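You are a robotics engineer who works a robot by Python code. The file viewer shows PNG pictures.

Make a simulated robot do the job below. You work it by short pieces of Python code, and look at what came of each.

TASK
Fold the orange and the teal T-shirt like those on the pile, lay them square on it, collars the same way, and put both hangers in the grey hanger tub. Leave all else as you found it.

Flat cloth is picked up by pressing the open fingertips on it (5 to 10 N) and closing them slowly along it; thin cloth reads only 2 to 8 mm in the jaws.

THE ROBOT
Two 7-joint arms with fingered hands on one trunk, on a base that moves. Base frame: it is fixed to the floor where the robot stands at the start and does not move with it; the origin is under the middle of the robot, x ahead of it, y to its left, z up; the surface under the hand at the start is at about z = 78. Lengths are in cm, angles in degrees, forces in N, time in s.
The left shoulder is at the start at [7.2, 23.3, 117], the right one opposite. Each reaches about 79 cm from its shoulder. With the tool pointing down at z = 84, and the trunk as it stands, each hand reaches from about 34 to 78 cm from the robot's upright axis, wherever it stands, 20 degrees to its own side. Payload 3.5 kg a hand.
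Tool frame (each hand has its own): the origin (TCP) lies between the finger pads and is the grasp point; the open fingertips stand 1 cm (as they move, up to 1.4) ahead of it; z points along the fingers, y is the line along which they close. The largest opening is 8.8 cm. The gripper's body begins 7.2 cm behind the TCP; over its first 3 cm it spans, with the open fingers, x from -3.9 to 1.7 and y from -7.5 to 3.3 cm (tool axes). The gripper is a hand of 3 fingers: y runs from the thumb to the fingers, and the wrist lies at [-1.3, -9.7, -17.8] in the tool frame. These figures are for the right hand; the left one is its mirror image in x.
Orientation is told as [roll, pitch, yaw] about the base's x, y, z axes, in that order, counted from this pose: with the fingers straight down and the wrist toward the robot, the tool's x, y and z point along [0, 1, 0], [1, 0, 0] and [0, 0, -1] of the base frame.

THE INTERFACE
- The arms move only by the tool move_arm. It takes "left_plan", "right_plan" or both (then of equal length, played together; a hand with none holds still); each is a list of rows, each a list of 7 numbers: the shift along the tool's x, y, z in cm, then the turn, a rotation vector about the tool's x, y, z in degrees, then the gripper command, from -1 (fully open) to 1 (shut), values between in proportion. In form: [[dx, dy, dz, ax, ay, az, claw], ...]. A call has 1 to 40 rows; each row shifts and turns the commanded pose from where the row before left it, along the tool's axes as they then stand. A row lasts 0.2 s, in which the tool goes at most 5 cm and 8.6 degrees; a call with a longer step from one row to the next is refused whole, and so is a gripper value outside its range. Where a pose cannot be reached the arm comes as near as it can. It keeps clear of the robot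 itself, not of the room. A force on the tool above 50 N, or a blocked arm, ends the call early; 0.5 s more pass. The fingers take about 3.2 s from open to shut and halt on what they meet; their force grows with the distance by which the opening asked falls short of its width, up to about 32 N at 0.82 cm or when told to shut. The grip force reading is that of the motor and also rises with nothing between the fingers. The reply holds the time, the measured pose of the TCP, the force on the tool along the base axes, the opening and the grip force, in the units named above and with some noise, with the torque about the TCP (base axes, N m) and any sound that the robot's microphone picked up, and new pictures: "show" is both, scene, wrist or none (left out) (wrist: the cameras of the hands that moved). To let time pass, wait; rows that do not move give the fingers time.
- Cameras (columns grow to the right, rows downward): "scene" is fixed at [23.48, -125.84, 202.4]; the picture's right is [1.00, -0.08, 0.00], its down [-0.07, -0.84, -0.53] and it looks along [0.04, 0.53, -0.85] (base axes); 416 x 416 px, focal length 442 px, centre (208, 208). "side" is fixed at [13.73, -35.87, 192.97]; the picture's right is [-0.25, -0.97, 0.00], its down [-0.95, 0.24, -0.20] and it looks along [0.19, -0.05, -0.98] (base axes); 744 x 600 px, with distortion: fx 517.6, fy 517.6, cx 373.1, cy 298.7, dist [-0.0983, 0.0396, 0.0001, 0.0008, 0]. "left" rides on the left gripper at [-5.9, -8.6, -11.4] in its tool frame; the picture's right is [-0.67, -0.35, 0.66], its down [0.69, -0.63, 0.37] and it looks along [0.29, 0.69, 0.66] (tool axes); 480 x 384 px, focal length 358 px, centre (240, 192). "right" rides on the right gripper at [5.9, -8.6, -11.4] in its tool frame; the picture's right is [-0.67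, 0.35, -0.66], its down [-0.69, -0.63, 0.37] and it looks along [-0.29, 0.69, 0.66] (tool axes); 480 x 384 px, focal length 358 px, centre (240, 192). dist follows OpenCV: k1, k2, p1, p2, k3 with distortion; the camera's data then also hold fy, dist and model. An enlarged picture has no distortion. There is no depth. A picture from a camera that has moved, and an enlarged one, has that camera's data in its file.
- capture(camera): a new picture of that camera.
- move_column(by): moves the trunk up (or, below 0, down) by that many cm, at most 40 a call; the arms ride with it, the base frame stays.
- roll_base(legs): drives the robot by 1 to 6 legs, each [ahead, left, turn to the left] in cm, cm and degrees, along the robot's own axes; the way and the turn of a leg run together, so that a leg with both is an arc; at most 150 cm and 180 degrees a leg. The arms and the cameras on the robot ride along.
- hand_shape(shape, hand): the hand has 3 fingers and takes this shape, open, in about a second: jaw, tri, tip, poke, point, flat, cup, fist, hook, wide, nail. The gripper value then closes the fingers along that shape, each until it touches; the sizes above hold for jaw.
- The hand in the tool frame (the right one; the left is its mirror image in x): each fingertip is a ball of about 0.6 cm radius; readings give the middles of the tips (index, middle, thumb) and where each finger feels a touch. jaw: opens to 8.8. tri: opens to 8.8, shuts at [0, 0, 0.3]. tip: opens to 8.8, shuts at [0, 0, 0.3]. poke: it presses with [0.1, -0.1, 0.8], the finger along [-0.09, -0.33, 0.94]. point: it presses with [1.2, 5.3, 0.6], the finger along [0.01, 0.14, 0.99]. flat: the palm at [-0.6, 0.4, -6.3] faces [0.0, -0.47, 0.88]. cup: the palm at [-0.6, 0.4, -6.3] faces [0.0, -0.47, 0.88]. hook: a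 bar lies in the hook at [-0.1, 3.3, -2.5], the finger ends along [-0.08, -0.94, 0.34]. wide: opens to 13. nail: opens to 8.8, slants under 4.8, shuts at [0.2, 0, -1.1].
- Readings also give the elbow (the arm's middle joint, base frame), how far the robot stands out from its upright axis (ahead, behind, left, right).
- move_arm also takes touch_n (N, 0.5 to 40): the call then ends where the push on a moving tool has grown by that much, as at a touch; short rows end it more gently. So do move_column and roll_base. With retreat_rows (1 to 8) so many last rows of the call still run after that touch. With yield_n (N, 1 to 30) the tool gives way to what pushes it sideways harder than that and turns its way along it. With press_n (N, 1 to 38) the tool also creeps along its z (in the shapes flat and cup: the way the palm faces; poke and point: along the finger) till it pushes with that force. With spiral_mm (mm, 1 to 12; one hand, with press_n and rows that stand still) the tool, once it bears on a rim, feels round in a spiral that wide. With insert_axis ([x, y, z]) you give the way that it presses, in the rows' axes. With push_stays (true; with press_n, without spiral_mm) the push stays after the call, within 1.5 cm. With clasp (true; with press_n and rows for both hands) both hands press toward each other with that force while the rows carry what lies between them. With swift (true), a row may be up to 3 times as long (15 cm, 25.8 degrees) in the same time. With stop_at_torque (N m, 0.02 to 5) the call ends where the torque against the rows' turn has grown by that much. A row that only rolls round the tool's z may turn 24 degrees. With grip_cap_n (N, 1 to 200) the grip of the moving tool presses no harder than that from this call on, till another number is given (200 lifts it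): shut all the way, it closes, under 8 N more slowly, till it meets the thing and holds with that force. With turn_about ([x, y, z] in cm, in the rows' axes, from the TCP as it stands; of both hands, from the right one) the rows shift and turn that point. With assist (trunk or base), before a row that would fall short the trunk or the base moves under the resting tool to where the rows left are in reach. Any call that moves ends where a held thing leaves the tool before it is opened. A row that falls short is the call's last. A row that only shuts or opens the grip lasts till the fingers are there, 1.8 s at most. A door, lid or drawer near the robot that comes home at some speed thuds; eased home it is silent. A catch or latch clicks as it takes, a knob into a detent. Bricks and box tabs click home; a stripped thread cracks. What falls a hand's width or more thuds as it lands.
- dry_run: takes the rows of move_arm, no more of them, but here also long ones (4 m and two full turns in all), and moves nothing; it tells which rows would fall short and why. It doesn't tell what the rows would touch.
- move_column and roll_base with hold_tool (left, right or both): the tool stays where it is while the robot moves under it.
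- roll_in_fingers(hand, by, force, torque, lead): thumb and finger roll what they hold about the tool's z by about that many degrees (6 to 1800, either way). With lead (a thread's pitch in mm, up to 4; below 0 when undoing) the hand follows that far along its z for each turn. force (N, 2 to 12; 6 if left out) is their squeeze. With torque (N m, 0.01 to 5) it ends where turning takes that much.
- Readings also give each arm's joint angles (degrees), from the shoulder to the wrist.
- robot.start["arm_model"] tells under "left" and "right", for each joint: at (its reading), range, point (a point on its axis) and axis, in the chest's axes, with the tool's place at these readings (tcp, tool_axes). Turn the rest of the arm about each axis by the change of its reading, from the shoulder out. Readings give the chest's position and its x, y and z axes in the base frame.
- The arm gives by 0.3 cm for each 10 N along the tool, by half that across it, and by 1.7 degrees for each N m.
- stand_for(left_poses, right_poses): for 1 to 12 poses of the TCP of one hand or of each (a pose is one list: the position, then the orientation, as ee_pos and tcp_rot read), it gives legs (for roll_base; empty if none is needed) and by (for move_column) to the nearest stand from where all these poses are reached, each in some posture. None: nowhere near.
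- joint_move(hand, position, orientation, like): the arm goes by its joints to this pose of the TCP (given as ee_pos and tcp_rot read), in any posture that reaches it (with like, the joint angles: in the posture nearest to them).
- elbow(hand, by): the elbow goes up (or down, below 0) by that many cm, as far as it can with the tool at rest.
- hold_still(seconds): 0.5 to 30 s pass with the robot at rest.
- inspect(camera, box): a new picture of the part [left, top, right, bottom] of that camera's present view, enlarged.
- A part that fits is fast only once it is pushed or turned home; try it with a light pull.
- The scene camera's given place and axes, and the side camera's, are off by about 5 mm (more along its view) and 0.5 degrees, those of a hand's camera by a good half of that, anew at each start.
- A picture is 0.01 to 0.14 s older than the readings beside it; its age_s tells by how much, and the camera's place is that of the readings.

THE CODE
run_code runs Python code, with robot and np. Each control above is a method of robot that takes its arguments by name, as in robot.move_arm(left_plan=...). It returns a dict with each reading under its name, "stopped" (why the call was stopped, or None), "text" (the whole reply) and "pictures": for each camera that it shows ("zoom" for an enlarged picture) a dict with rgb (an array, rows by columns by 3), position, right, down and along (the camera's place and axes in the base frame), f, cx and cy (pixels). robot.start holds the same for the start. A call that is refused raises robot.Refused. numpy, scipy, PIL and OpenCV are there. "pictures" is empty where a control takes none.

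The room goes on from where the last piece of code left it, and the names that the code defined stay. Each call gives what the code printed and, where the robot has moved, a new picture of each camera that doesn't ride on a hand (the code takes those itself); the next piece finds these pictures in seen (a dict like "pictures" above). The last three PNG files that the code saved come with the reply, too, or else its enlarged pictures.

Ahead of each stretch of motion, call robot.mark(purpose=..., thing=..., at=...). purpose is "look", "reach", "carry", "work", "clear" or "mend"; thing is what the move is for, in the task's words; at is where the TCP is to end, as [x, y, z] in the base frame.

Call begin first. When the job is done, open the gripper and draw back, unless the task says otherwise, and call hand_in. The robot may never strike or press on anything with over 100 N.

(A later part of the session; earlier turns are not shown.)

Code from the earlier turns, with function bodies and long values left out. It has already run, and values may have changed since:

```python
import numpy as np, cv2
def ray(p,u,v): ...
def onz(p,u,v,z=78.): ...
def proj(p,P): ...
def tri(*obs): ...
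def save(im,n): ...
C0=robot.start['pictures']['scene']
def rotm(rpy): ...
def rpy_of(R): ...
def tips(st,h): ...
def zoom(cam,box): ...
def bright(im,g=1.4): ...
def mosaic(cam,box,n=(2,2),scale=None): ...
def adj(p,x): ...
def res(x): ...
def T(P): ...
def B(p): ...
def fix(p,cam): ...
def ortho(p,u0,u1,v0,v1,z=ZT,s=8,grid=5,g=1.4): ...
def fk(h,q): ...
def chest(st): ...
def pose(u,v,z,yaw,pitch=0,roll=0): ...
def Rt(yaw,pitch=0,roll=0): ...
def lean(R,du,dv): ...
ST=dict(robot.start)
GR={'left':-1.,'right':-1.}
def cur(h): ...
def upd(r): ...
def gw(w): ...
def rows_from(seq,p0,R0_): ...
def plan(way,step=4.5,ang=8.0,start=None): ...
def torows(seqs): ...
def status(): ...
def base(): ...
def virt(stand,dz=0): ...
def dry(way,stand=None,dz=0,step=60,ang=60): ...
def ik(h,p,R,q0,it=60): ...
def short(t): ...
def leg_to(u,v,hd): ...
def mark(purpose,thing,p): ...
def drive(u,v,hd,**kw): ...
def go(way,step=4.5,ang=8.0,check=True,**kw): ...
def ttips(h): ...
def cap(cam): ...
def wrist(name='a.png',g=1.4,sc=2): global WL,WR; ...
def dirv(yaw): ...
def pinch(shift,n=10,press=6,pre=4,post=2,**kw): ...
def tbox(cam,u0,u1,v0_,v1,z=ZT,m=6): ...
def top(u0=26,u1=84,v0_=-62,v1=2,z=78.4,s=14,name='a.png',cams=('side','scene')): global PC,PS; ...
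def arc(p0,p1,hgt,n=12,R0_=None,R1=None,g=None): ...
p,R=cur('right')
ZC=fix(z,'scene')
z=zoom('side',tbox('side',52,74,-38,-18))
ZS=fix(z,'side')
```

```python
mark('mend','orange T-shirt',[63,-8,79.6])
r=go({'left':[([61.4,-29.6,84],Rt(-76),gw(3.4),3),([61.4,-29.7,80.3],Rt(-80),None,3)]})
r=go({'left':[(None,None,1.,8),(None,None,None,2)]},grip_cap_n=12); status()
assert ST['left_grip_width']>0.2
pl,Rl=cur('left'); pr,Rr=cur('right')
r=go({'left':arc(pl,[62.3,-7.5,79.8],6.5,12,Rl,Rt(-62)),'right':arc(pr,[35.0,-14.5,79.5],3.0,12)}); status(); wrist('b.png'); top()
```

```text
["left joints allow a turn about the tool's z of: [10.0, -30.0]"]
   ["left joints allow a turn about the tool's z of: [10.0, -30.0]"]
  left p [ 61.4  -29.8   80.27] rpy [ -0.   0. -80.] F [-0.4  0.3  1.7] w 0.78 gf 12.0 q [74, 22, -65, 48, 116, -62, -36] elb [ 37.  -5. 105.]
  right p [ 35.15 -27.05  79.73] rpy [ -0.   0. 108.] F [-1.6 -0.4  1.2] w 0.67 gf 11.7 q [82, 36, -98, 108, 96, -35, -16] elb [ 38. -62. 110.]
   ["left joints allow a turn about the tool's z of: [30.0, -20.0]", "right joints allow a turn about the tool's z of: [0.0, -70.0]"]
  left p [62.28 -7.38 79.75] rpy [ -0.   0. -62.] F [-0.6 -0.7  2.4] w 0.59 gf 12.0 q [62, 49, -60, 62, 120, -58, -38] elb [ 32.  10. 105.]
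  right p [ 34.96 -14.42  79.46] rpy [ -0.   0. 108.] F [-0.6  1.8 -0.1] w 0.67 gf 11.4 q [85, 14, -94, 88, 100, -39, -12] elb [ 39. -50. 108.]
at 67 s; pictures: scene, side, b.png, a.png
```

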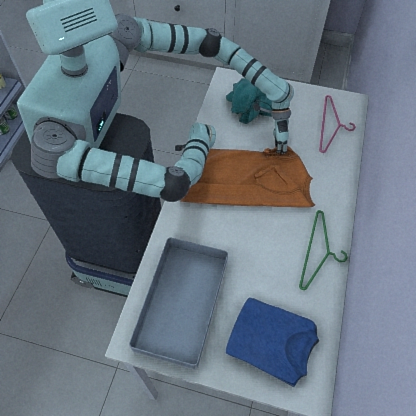

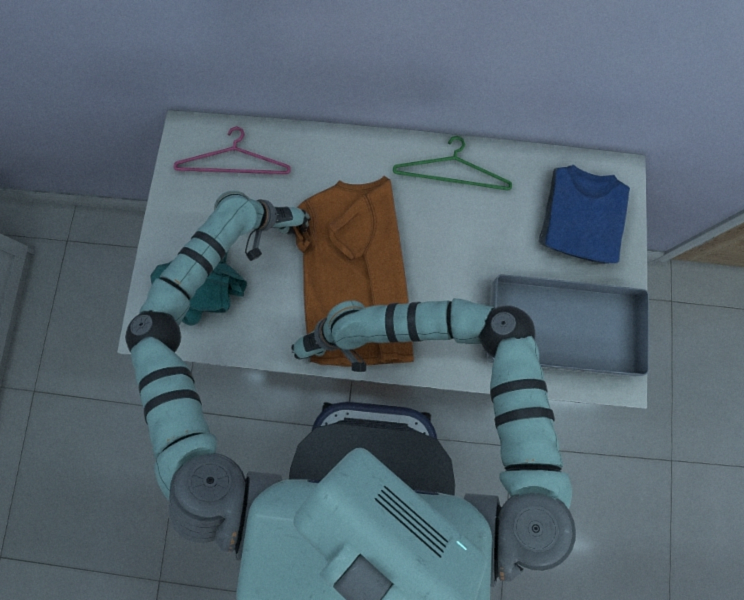

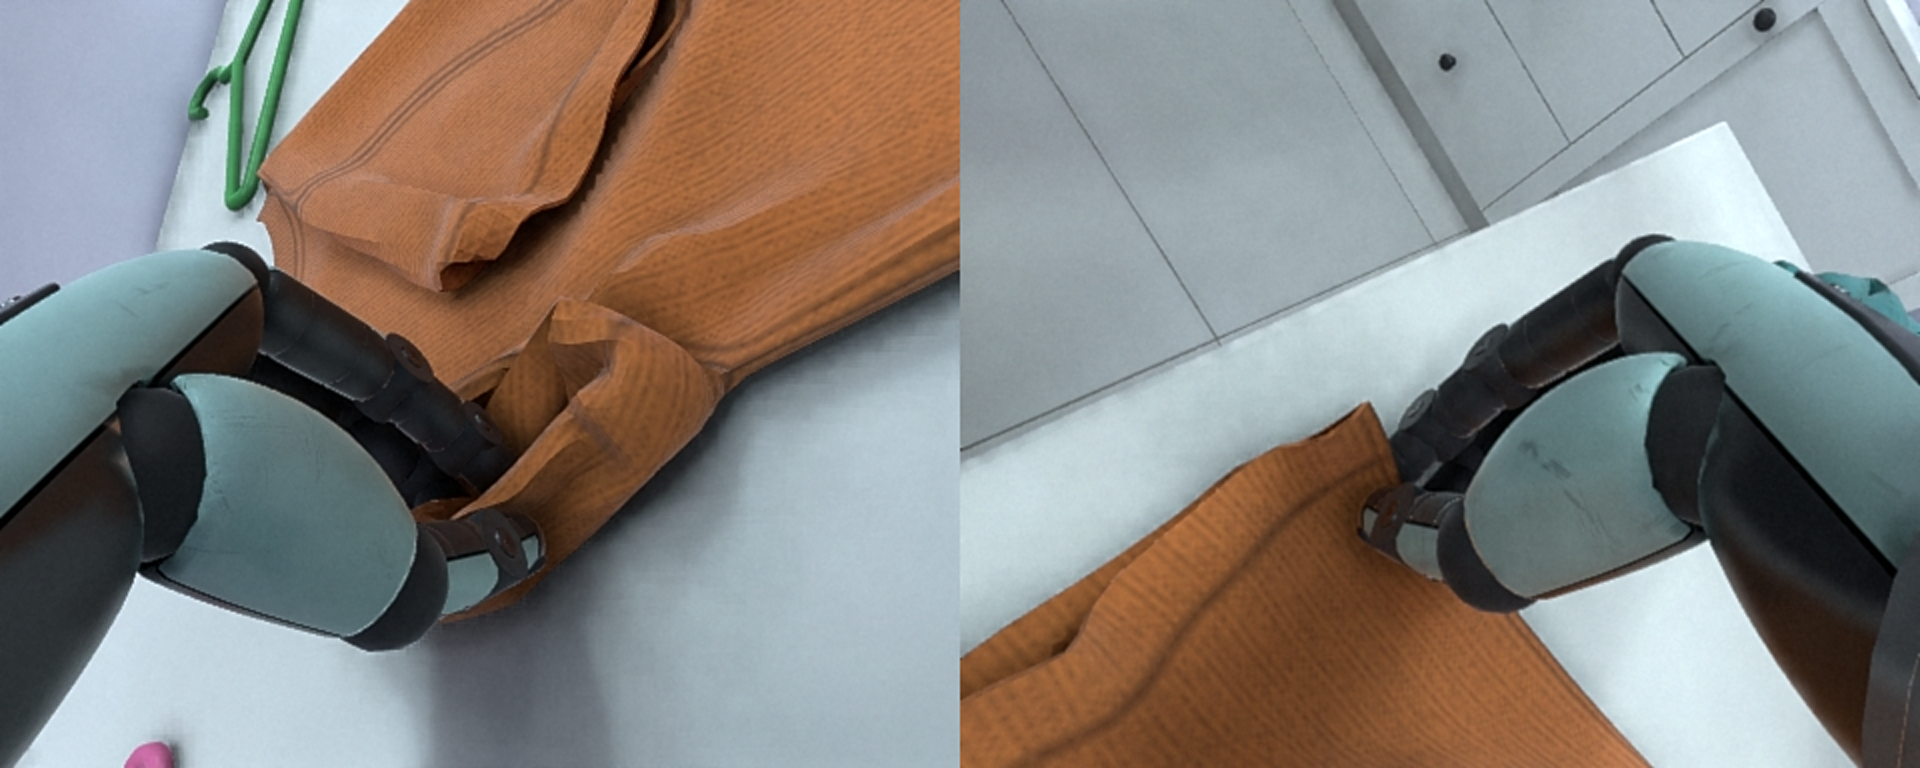

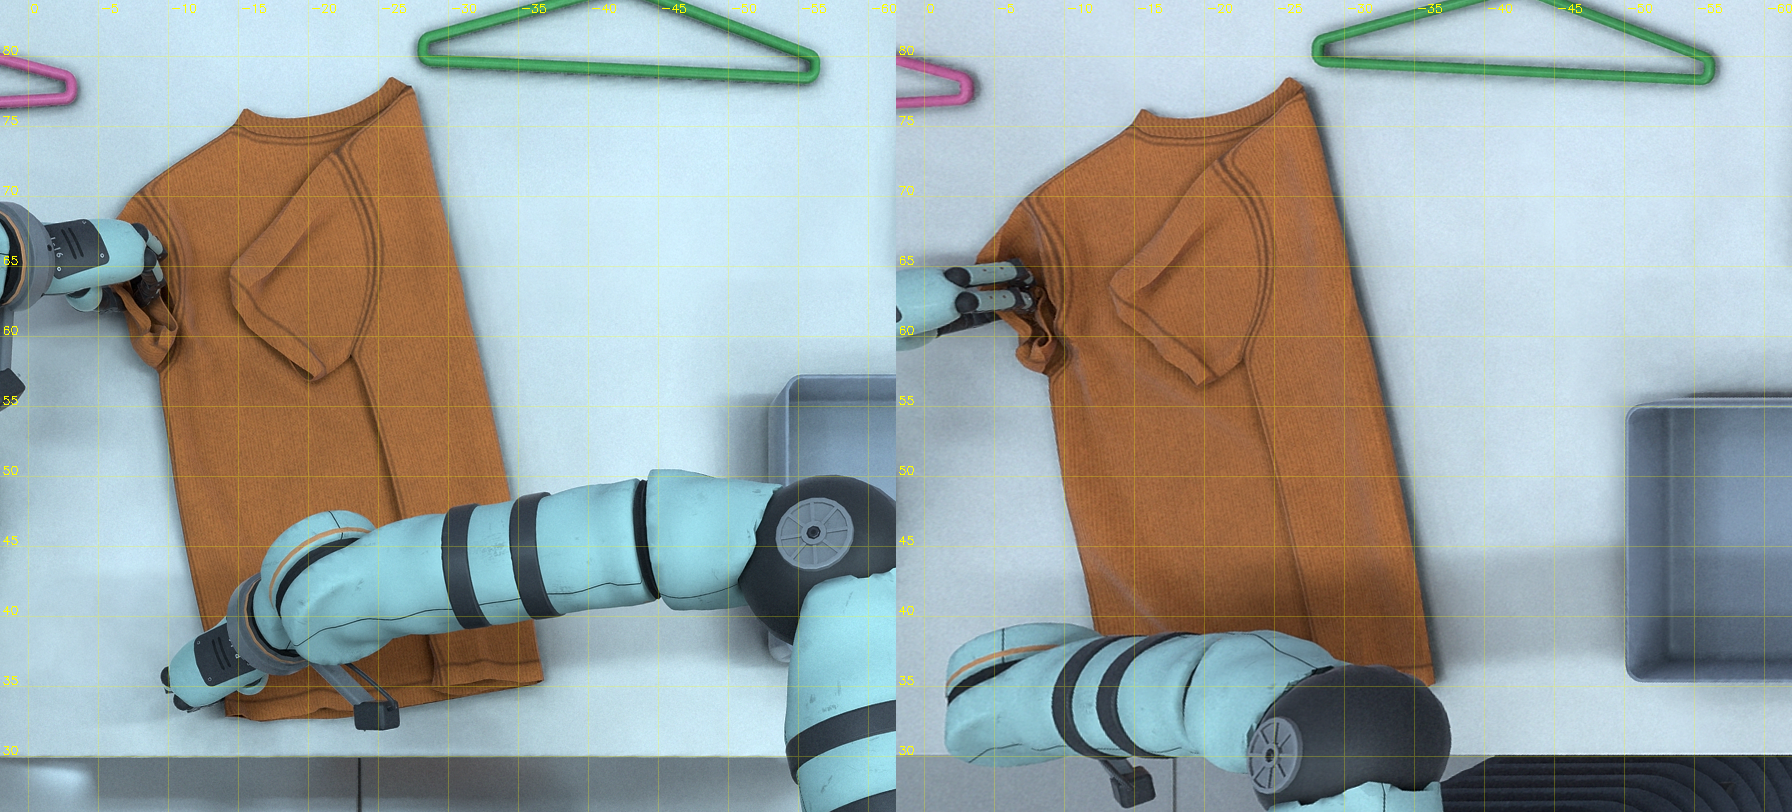

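```python
mark('mend','orange T-shirt',[56,0,80])
r=go({'left':[([62.0,-7.2,79.9],None,gw(2.8),5),([59.5,-3.5,79.75],Rt(-55),None,4),([56,1,79.75],Rt(-48),None,5),([56.5,2,85],Rt(-46),None,2)]}); status(); wrist('b.png'); top(v0_=-46,v1=12)
```

```text
["left joints allow a turn about the tool's z of: [100.0, -10.0]"]
  left p [56.52  1.94 84.95] rpy [  0.   0. -46.] F [-1.   1.1  0. ] w 2.7 gf 0.1 q [55, 73, -60, 88, 115, -47, -19] elb [ 24.  19. 111.]
  right p [ 34.98 -14.41  79.46] rpy [ -0.   0. 108.] F [-0.8  1.5  0.1] w 0.67 gf 12.0 q [85, 14, -94, 88, 100, -39, -12] elb [ 39. -50. 108.]
at 72 s; pictures: scene, side, b.png, a.png
```

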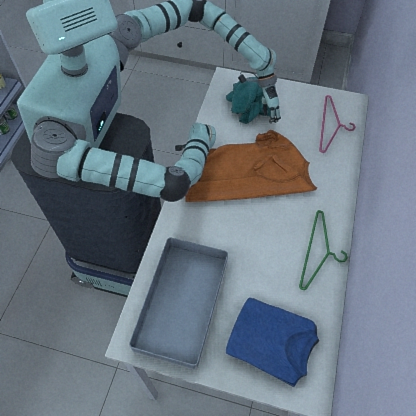

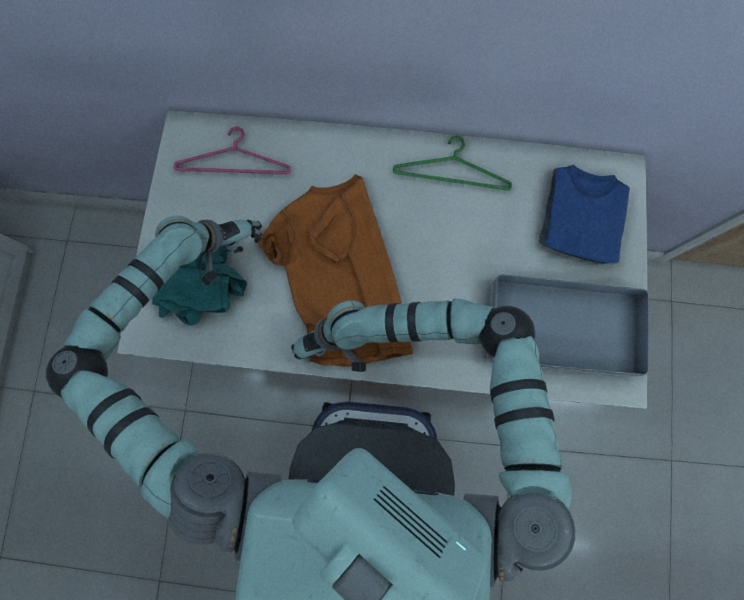

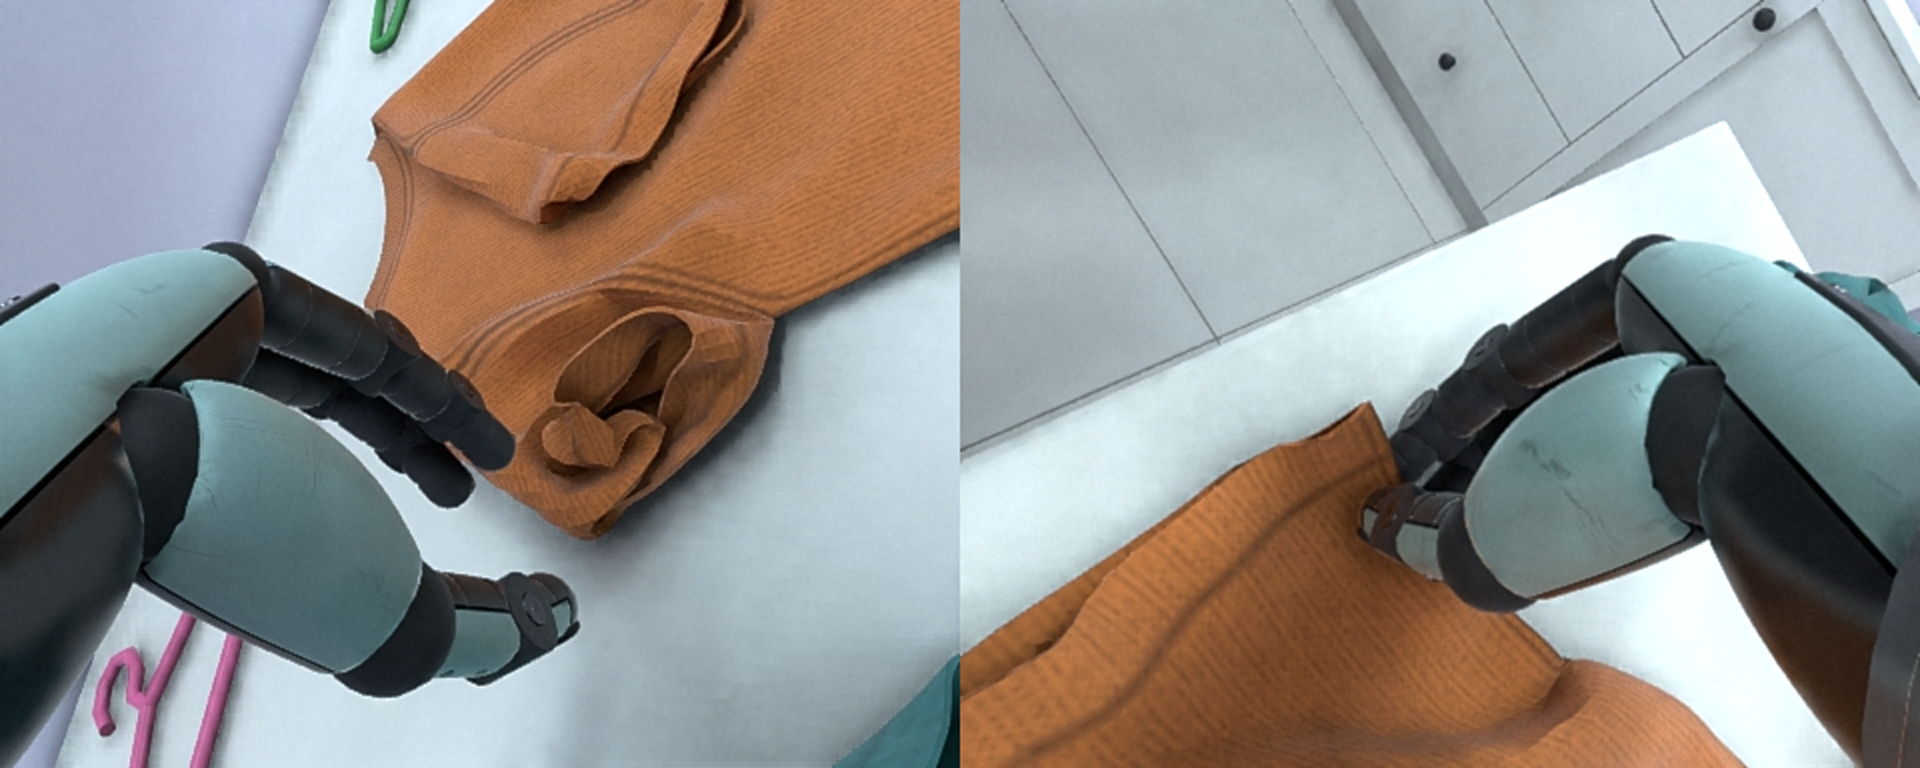

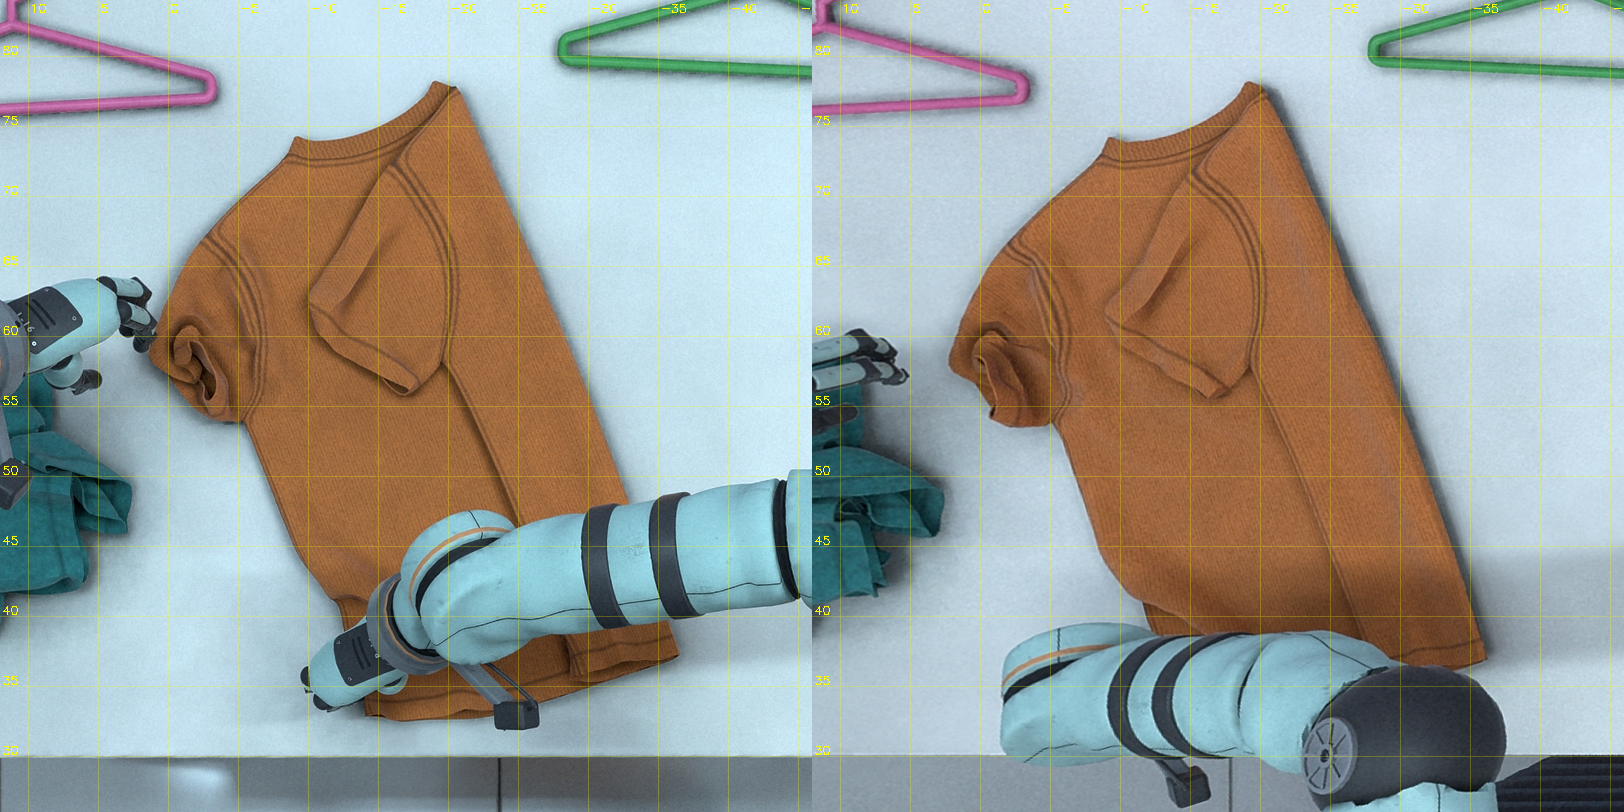

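```python
z=zoom('left',[220,130,400,285]); save(cv2.resize(bright(z['rgb'],1.6),None,fx=2,fy=2,interpolation=cv2.INTER_CUBIC),'b.png'); ZL=z
z=zoom('scene',tbox('scene',53,66,-7,4,z=80,m=2)); save(cv2.resize(bright(z['rgb'],1.5),None,fx=2,fy=2,interpolation=cv2.INTER_CUBIC),'c.png'); ZC=fix(z,'scene')
z=zoom('side',tbox('side',53,66,-7,4,z=80,m=2)); save(bright(z['rgb'],1.7),'a.png'); ZS=fix(z,'side')
```

```text
at 72 s; pictures: b.png, c.png, a.png
```

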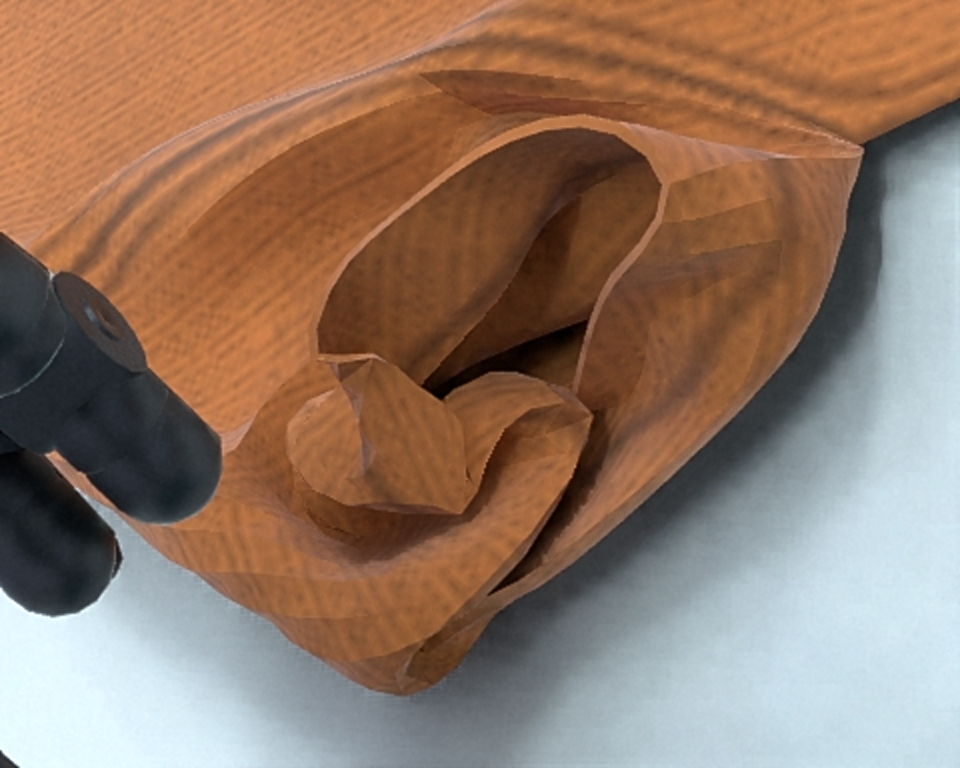

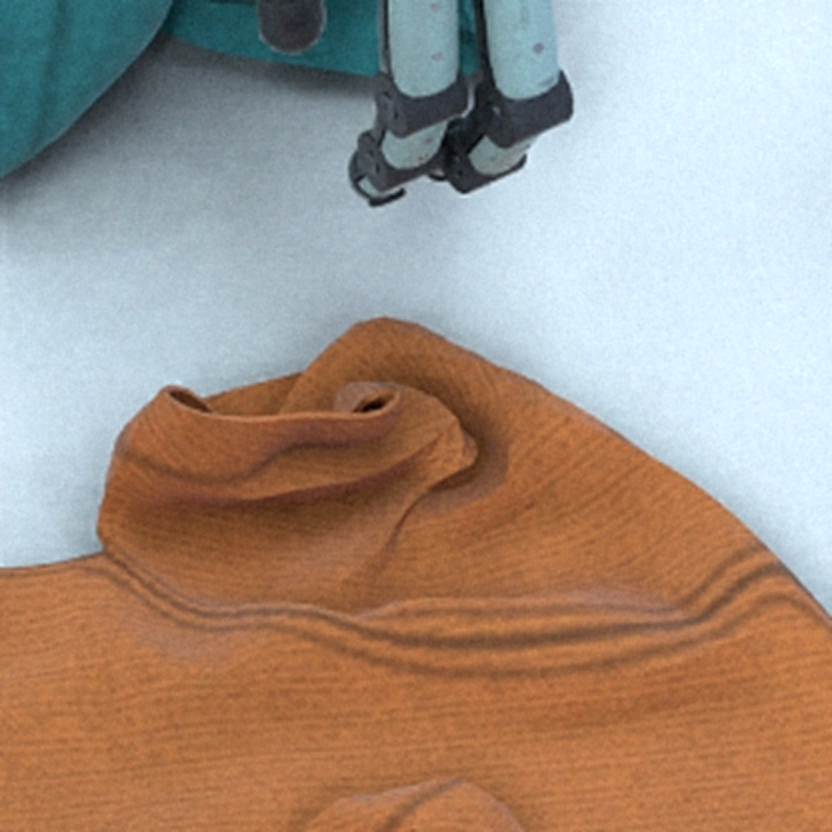

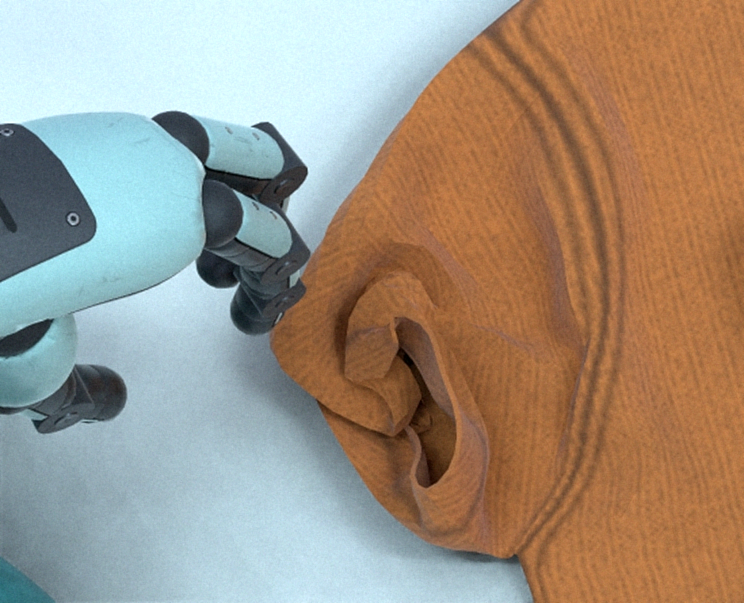

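```python
def press(hs,f=8,n=4,**kw):
    r=upd(robot.move_arm(**{h+'_plan':[[0,0,0,0,0,0,GR[h]]]*n for h in hs},press_n=f,**kw)); 
    if r['stopped']: print('STOP',r['stopped'])
    return r
mark('mend','orange T-shirt',[58,-21,79.4])
r=go({'right':[([35,-13.9,79.6],None,gw(3.0),5),([35.5,-13.0,83],None,None,2),([46,-18,86],Rt(95),gw(4.5)),([57,-21,83],Rt(80),None),([58,-21,79.8],Rt(78),None,2)],
      'left':[([56.5,1,85],Rt(-40),None),([57,0,85],Rt(-35),None),([58,-4,85],Rt(-25),gw(3.0)),([58.6,-6.2,83],Rt(-20),None),([58.6,-6.3,79.8],Rt(-20),None)]})
r=press(['right'],10,5,push_stays=True); status()
r=go({'left':[([58.5,-5.6,79.4],None,None,2),([57,6.0,79.35],None,None,12),([57.5,5.5,85],None,None,2)]}); status(); wrist('b.png'); top(v0_=-46,v1=12)
```

```text
["left joints allow a turn about the tool's z of: [10.0, -100.0]", "right joints allow a turn about the tool's z of: [10.0, -10.0]"]
  left p [58.56 -6.39 79.86] rpy [ -0.   0. -20.] F [0.  1.1 0.6] w 2.85 gf 0.1 q [59, 61, -70, 93, 64, -46, 51] elb [ 29.  15. 108.]
  right p [ 58.05 -20.95  79.24] rpy [-0. -0. 78.] F [ 2.   0.4 10.1] w 4.51 gf 0.1 q [80, 13, -81, 48, 118, -47, -28] elb [ 38. -50. 106.]
   ["left joints allow a turn about the tool's z of: [0.0, 0.0]"]
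  left p [57.55  5.53 85.  ] rpy [ -0.   0. -20.] F [-0.2  1.2 -0.6] w 3.11 gf 0.0 q [61, 78, -71, 92, 88, -37, 23] elb [ 24.  20. 114.]
  right p [ 58.05 -20.93  79.24] rpy [-0.  0. 78.] F [ 0.9 -0.6 10.3] w 4.55 gf 0.0 q [80, 13, -81, 48, 118, -47, -28] elb [ 38. -50. 106.]
at 81 s; pictures: scene, side, b.png, a.png
```

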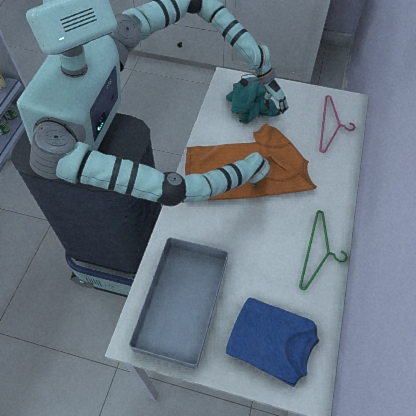

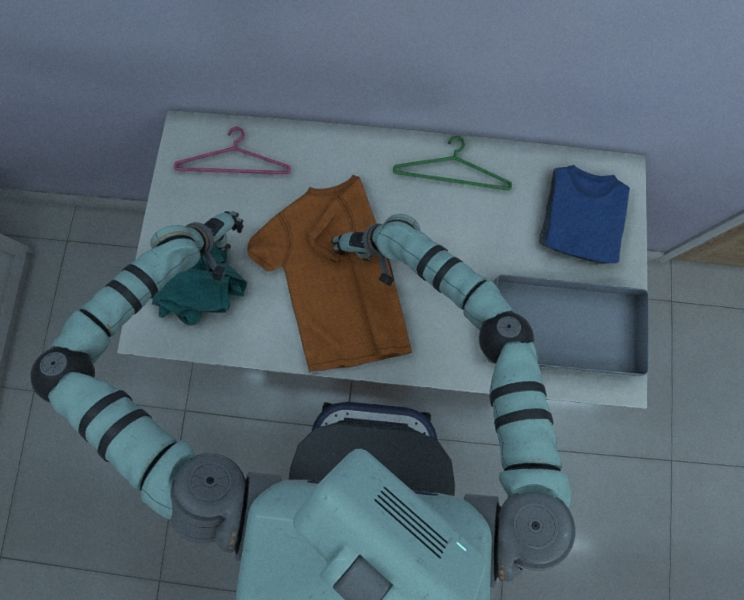

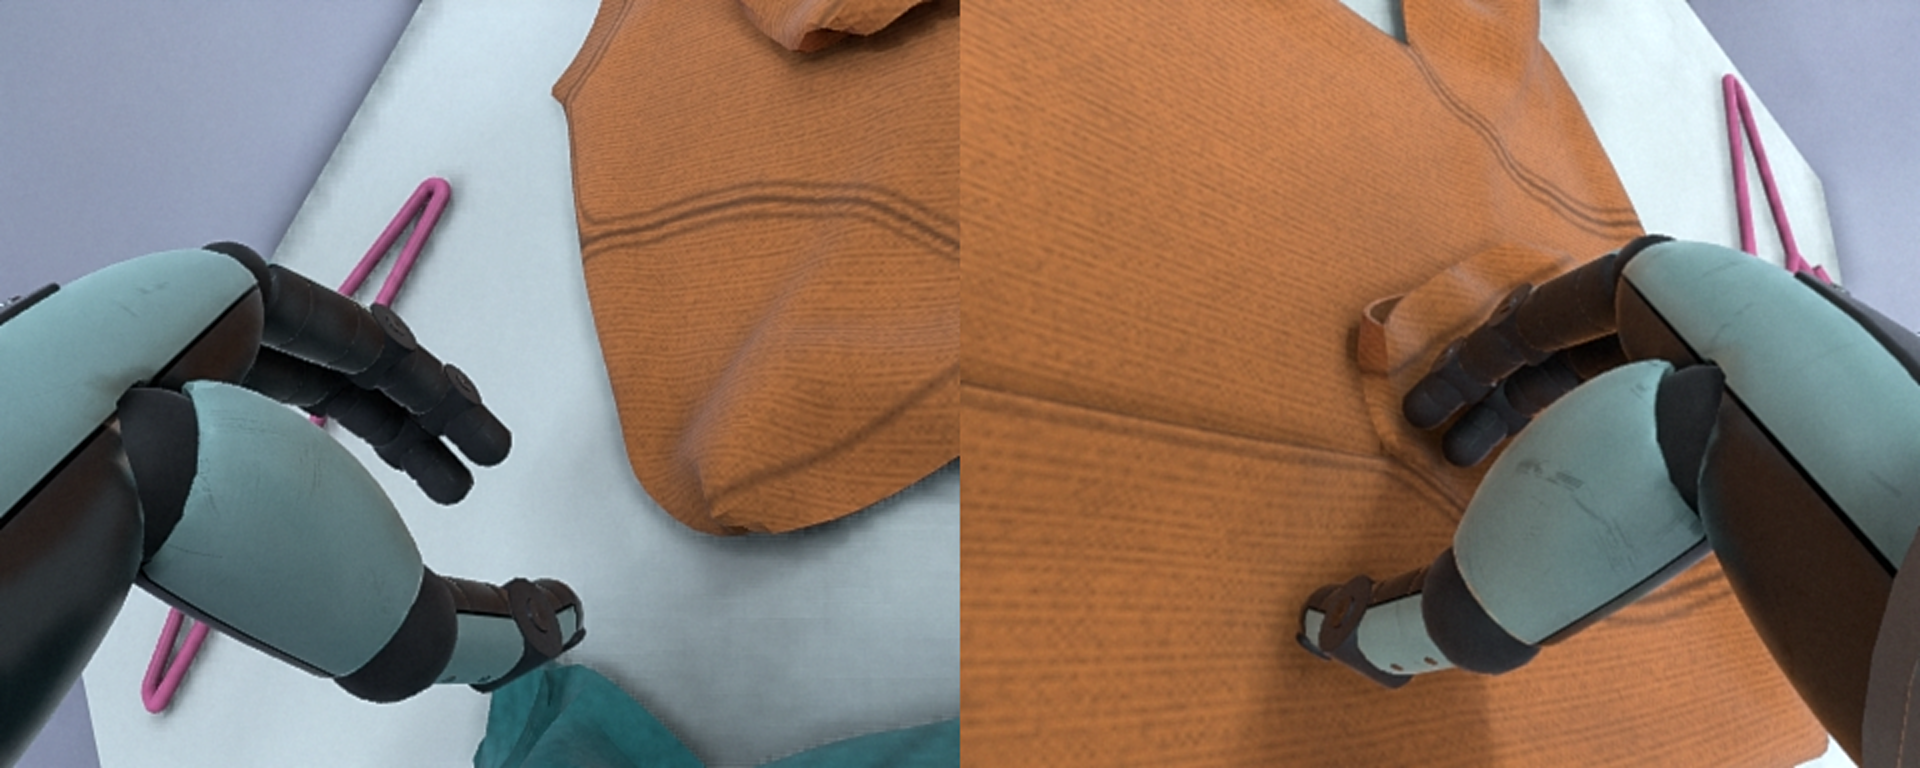

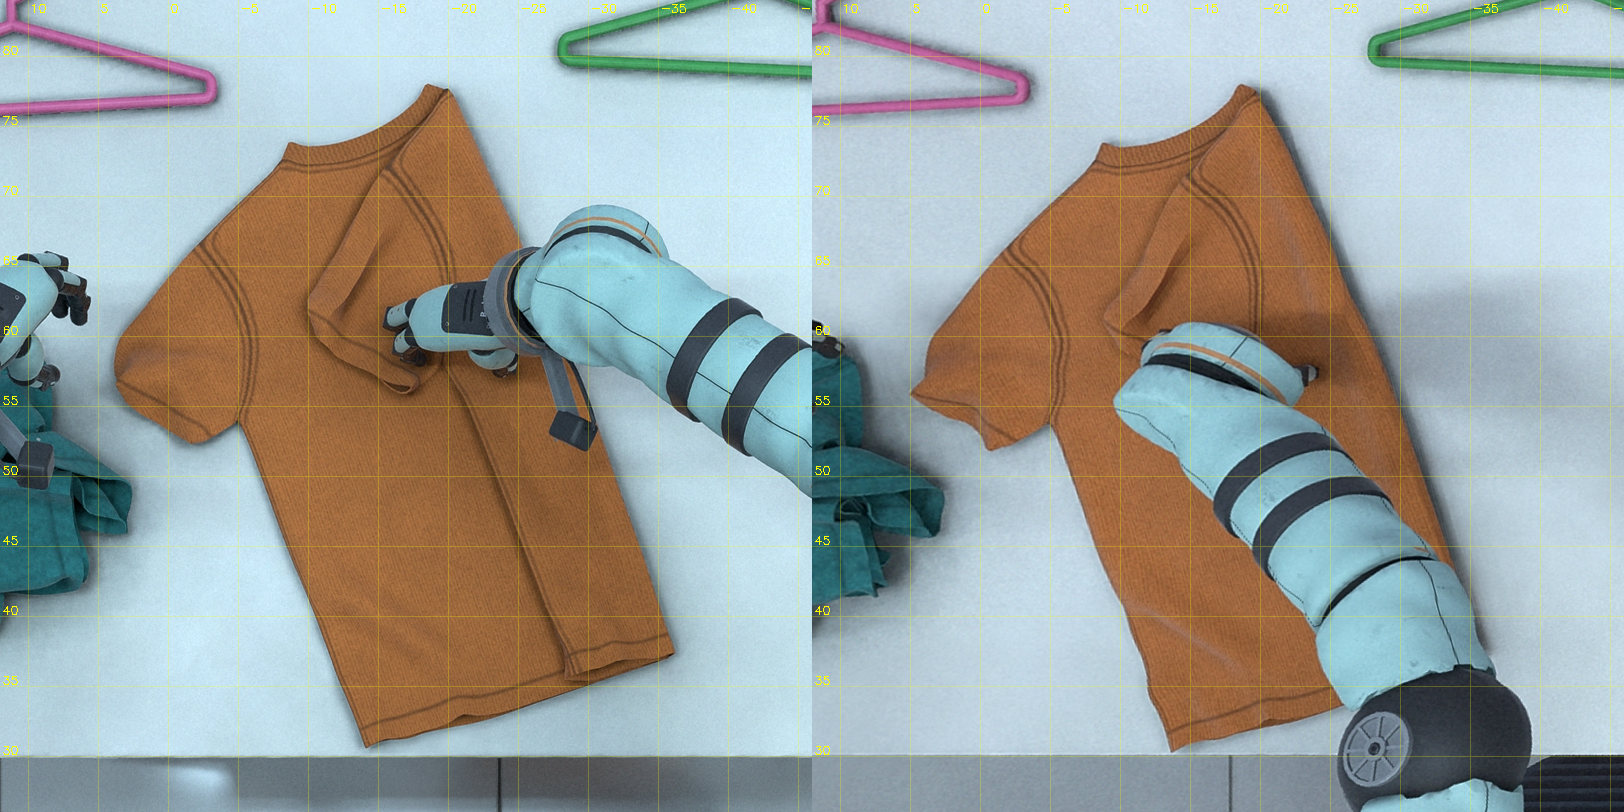

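```python
mark('mend','orange T-shirt',[55.8,-27,79.4])
r=go({'right':[([57.8,-21.5,79.33],Rt(76.5),None,2),([55.8,-27,79.33],Rt(55),None,10)],
      'left':[([57,4,85.5],Rt(-25),None),([52,-8,86],Rt(-60),None)]}); status(); top(v0_=-50,v1=8)
```

```text
["left joints allow a turn about the tool's z of: [230.0, -110.0]", "right joints allow a turn about the tool's z of: [0.0, 0.0]"]
  left p [52.06 -7.99 86.  ] rpy [  0.  -0. -60.] F [-0.3  0.8  0. ] w 3.11 gf 0.0 q [61, 72, -67, 102, 108, -46, -13] elb [ 26.  18. 112.]
  right p [ 55.8  -26.92  79.3 ] rpy [ 0. -0. 55.] F [1.4 3.3 5.1] w 4.55 gf 0.1 q [88, 30, -102, 79, 77, -28, 37] elb [ 39. -58. 112.]
at 84 s; pictures: scene, side, a.png
```

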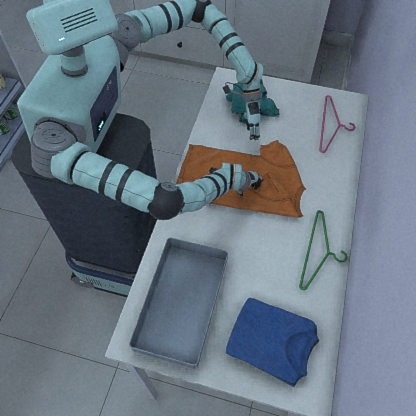

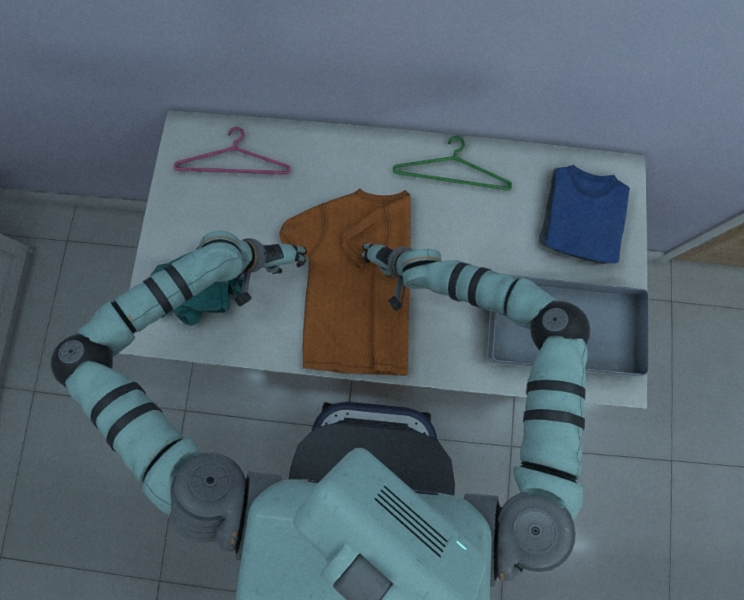

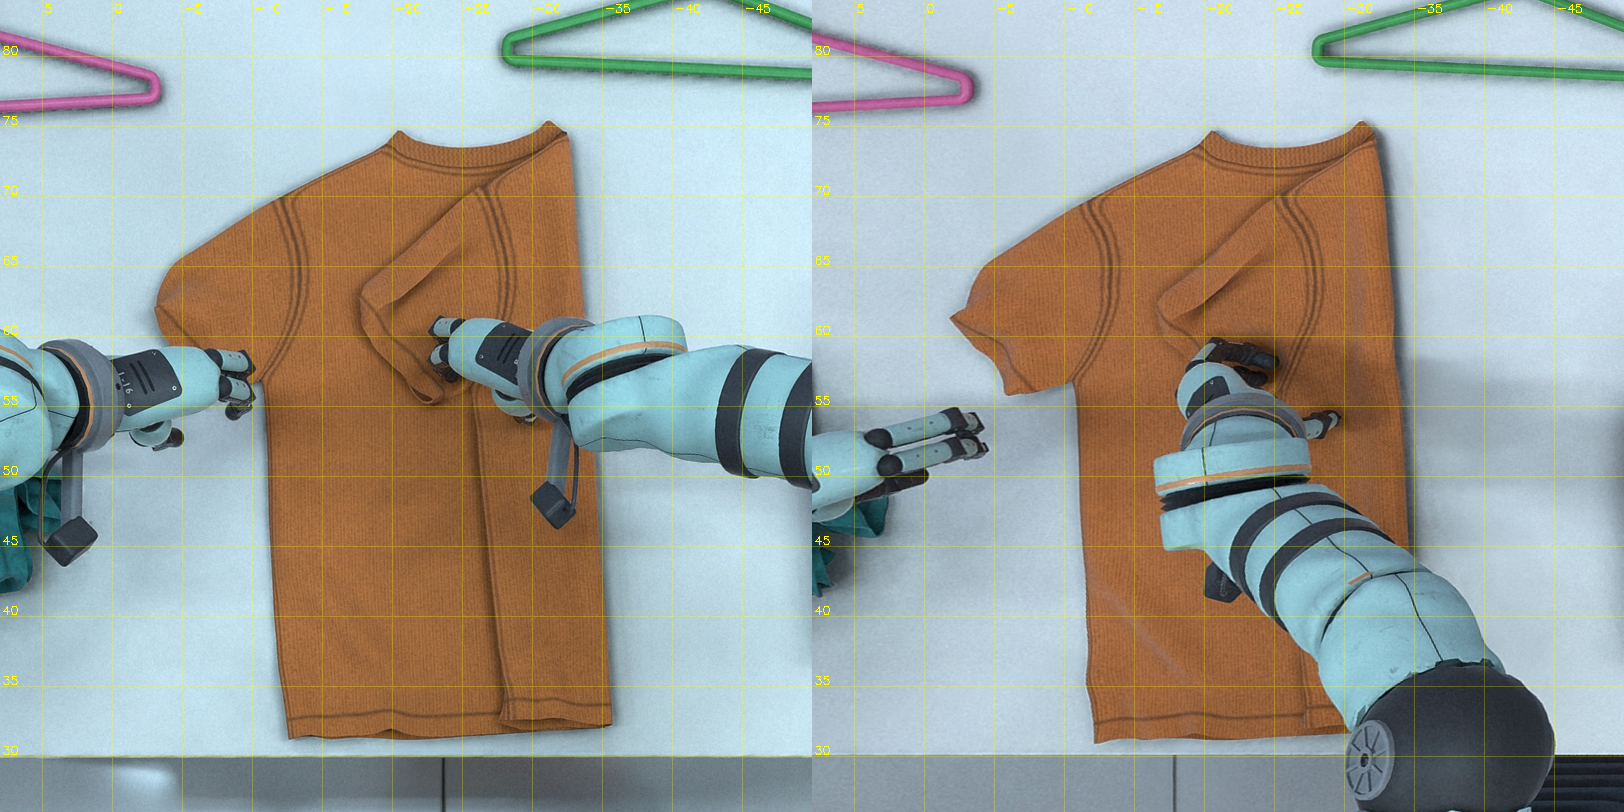

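```python
mark('mend','orange T-shirt',[63,-18.6,80])
r=go({'right':[([56,-27,84],Rt(58),gw(3.2)),([58,-23,93],Rt(68),None)],'left':[([49,-12,88],Rt(-70),None),([39,-22,94],Rt(-88),gw(2.8))]})
r=upd(robot.move_column(by=-8)); print(r['stopped'],ST['chest position'],ST['chest axes'],ST['trunk travel left (down, up)'])
r=drive(4.5,-28.5,0); status(); top(v0_=-50,v1=8)
```

```text
STOPPED stopped in row 3 (right hand): the held thing left the tool; the commanded pose is now the measured one
   ["left joints allow a turn about the tool's z of: [240.0, -110.0]", "right joints allow a turn about the tool's z of: [0.0, 0.0]", 'stopped in row 3 (right hand): the held thing left the tool; the commanded pose is now the measured one']
the force on the tool passed its limit at 55 N (the readings are from after the stop); the commanded pose is now the measured one [-4.23, -30.76, 107.23] [[0.9142, -0.3284, -0.2375], [0.338, 0.9411, -0.0005], [0.2237, -0.0798, 0.9714]] [-15.5, 29.9]
drive [ 2.7  1.9 -0.5] None [  5.   -28.12   0.01]
  left p [ 50.48 -11.96  80.81] rpy [ -0.   0. -73.] F [-0.7  0.7 -0.2] w 3.0 gf 0.1 q [60, 73, -55, 119, 105, -57, -5] elb [ 31.  20. 102.]
  right p [ 59.27 -24.93  79.24] rpy [ 0. -0. 58.] F [-2.4  0.2 13.1] w 3.26 gf 0.0 q [88, 38, -79, 92, 82, -51, 34] elb [ 44. -60. 103.]
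at 88 s; hardest force stop 55 N; pictures: scene, side, a.png
```

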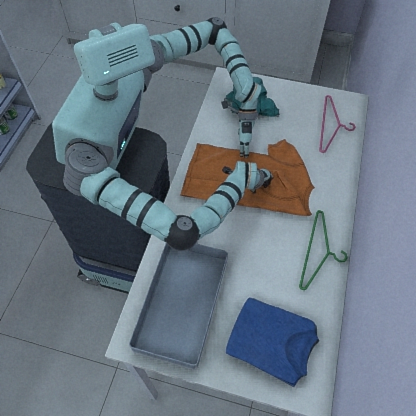

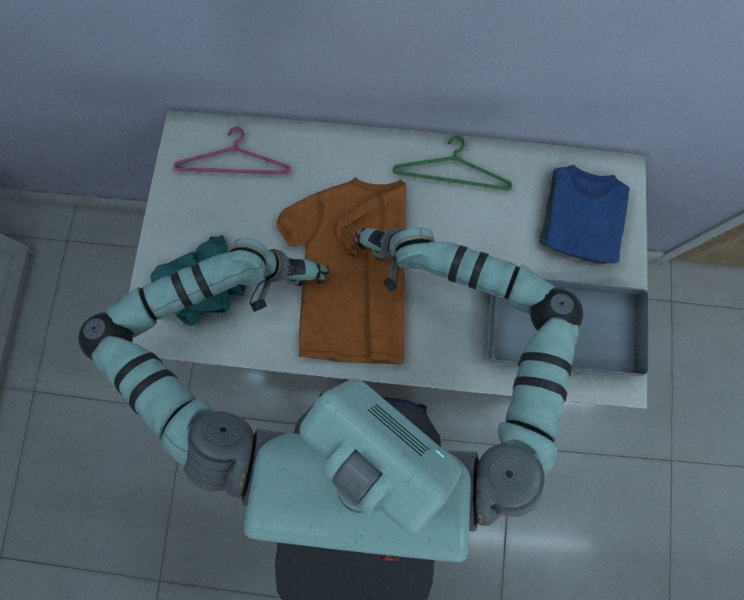

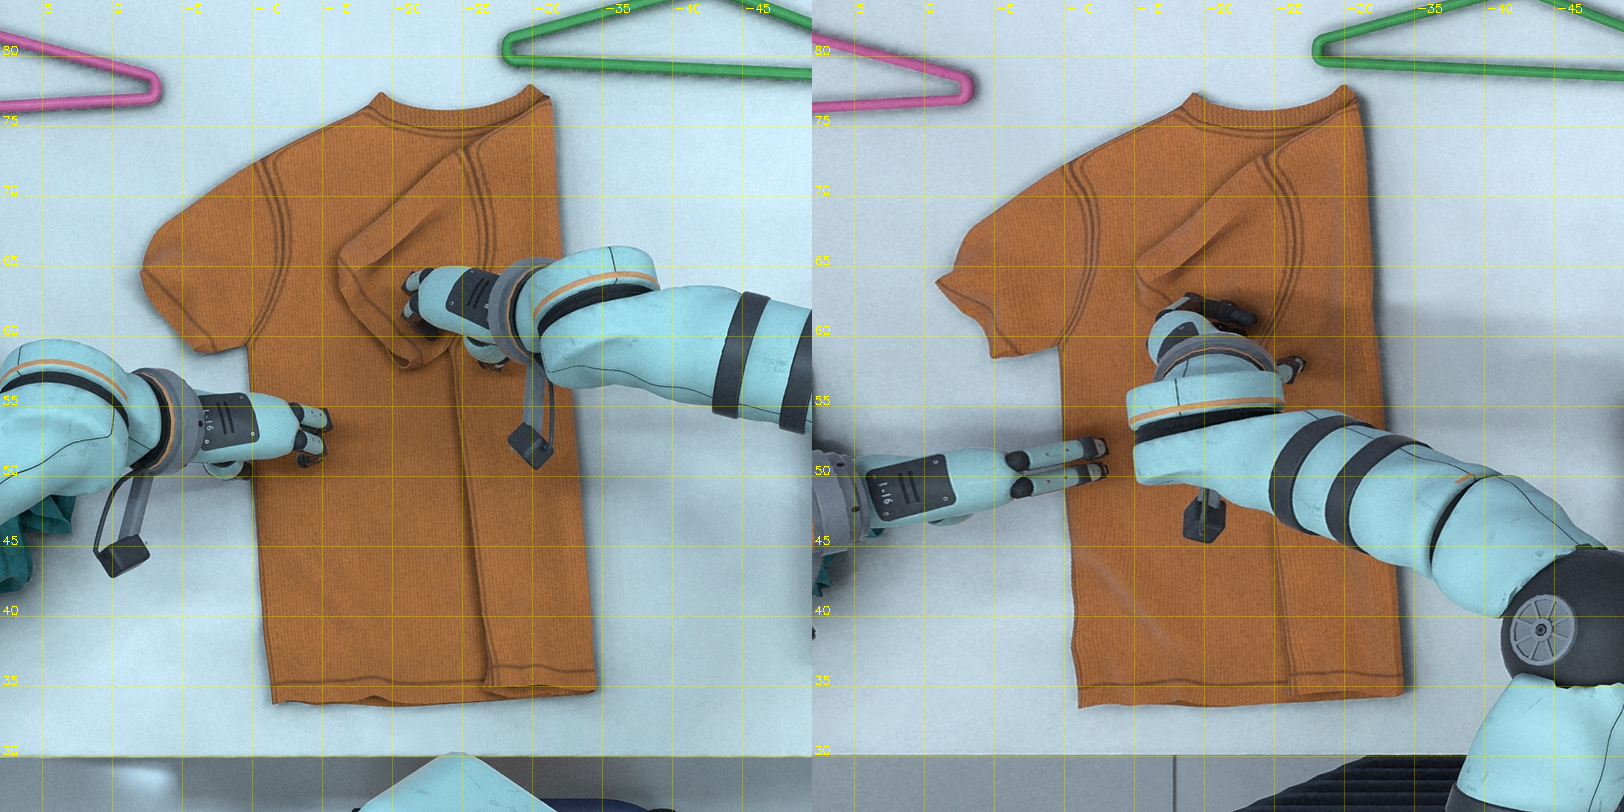

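```python
def go(way,step=4.5,ang=8.0,check=True,free=False,**kw):
    "free=True: nothing is meant to be held, so a 'held thing left' stop only resumes the path"
    seqs=plan(way,step,ang); n=len(next(iter(seqs.values()))); i=0
    while i<n:
        part={h:s[i:i+40] for h,s in seqs.items()}; rows=torows(part)
        for h in part:
            r0=rows[h+'_plan'][0]
            if np.linalg.norm(r0[:3])>4.95 or np.linalg.norm(r0[3:6])>8.55: raise RuntimeError('first row too long')
        if check:
            t=robot.dry_run(**rows)['text']
            if 'every row is in reach' not in t: print('DRY:',short(t)); raise RuntimeError('out of reach')
        r=upd(robot.move_arm(**rows,**kw))
        if r['stopped']:
            print('STOPPED',r['stopped'],[l for l in r['text'].split('\n') if 'stopped' in l])
            import re
            m=re.search(r'stopped in row (\d+)',r['text']); k=int(m.group(1)) if m else 1
            for h in part: GR[h]=part[h][min(k,len(part[h]))-1][2]
            if free and 'held thing left' in r['text']:
                i+=k
                if i>=n: i=n-1
                rest={h:[(p,R,g) for p,R,g in s[i:]] for h,s in seqs.items()}
                seqs=plan(rest,4.9,8.5); n=len(next(iter(seqs.values()))); i=0; continue
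            raise RuntimeError('stopped')
        for h in part: GR[h]=part[h][-1][2]
        i+=40
    extra=[l for l in r['text'].split('\n') if not any(l.startswith(k) for k in ('t:','left_','right_','trunk','robot x','stands','chest'))]
    if extra: print('  ',extra)
    return r
def drive(u,v,hd,**kw):
    l=leg_to(u,v,hd); r=upd(robot.roll_base(legs=[l],**kw)); print('drive',np.round(l,1),r['stopped'],base())
    if r['stopped']: raise RuntimeError('stopped')
    return r
GR['right']=gw(3.2); GR['left']=gw(3.0)
mark('mend','orange T-shirt',[65.2,-17.2,79.5])
r=go({'right':[([59.6,-24.6,83],Rt(60),gw(3.2)),([65.2,-17.2,83],Rt(75),None)],'left':[([47,-15,84],Rt(-78),None),([37.5,-27.8,82],Rt(-87),gw(2.8))]},free=True)
status(); wrist('b.png')
```

```text
["left joints allow a turn about the tool's z of: [270.0, -60.0]", "right joints allow a turn about the tool's z of: [110.0, -20.0]", 'stops so far: 1, the hardest at 55 N']
  left p [ 37.58 -27.69  81.86] rpy [ -0.   0. -87.] F [0.8 0.9 1.1] w 3.0 gf 0.0 q [71, 49, -66, 136, 83, -70, 32] elb [39. 11. 98.]
  right p [ 65.32 -17.26  82.89] rpy [ 0. -0. 75.] F [0.7 0.2 1.2] w 3.22 gf 0.1 q [94, 18, -69, 55, 111, -62, -9] elb [ 45. -49. 103.]
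at 90 s; pictures: scene, side, b.png
```

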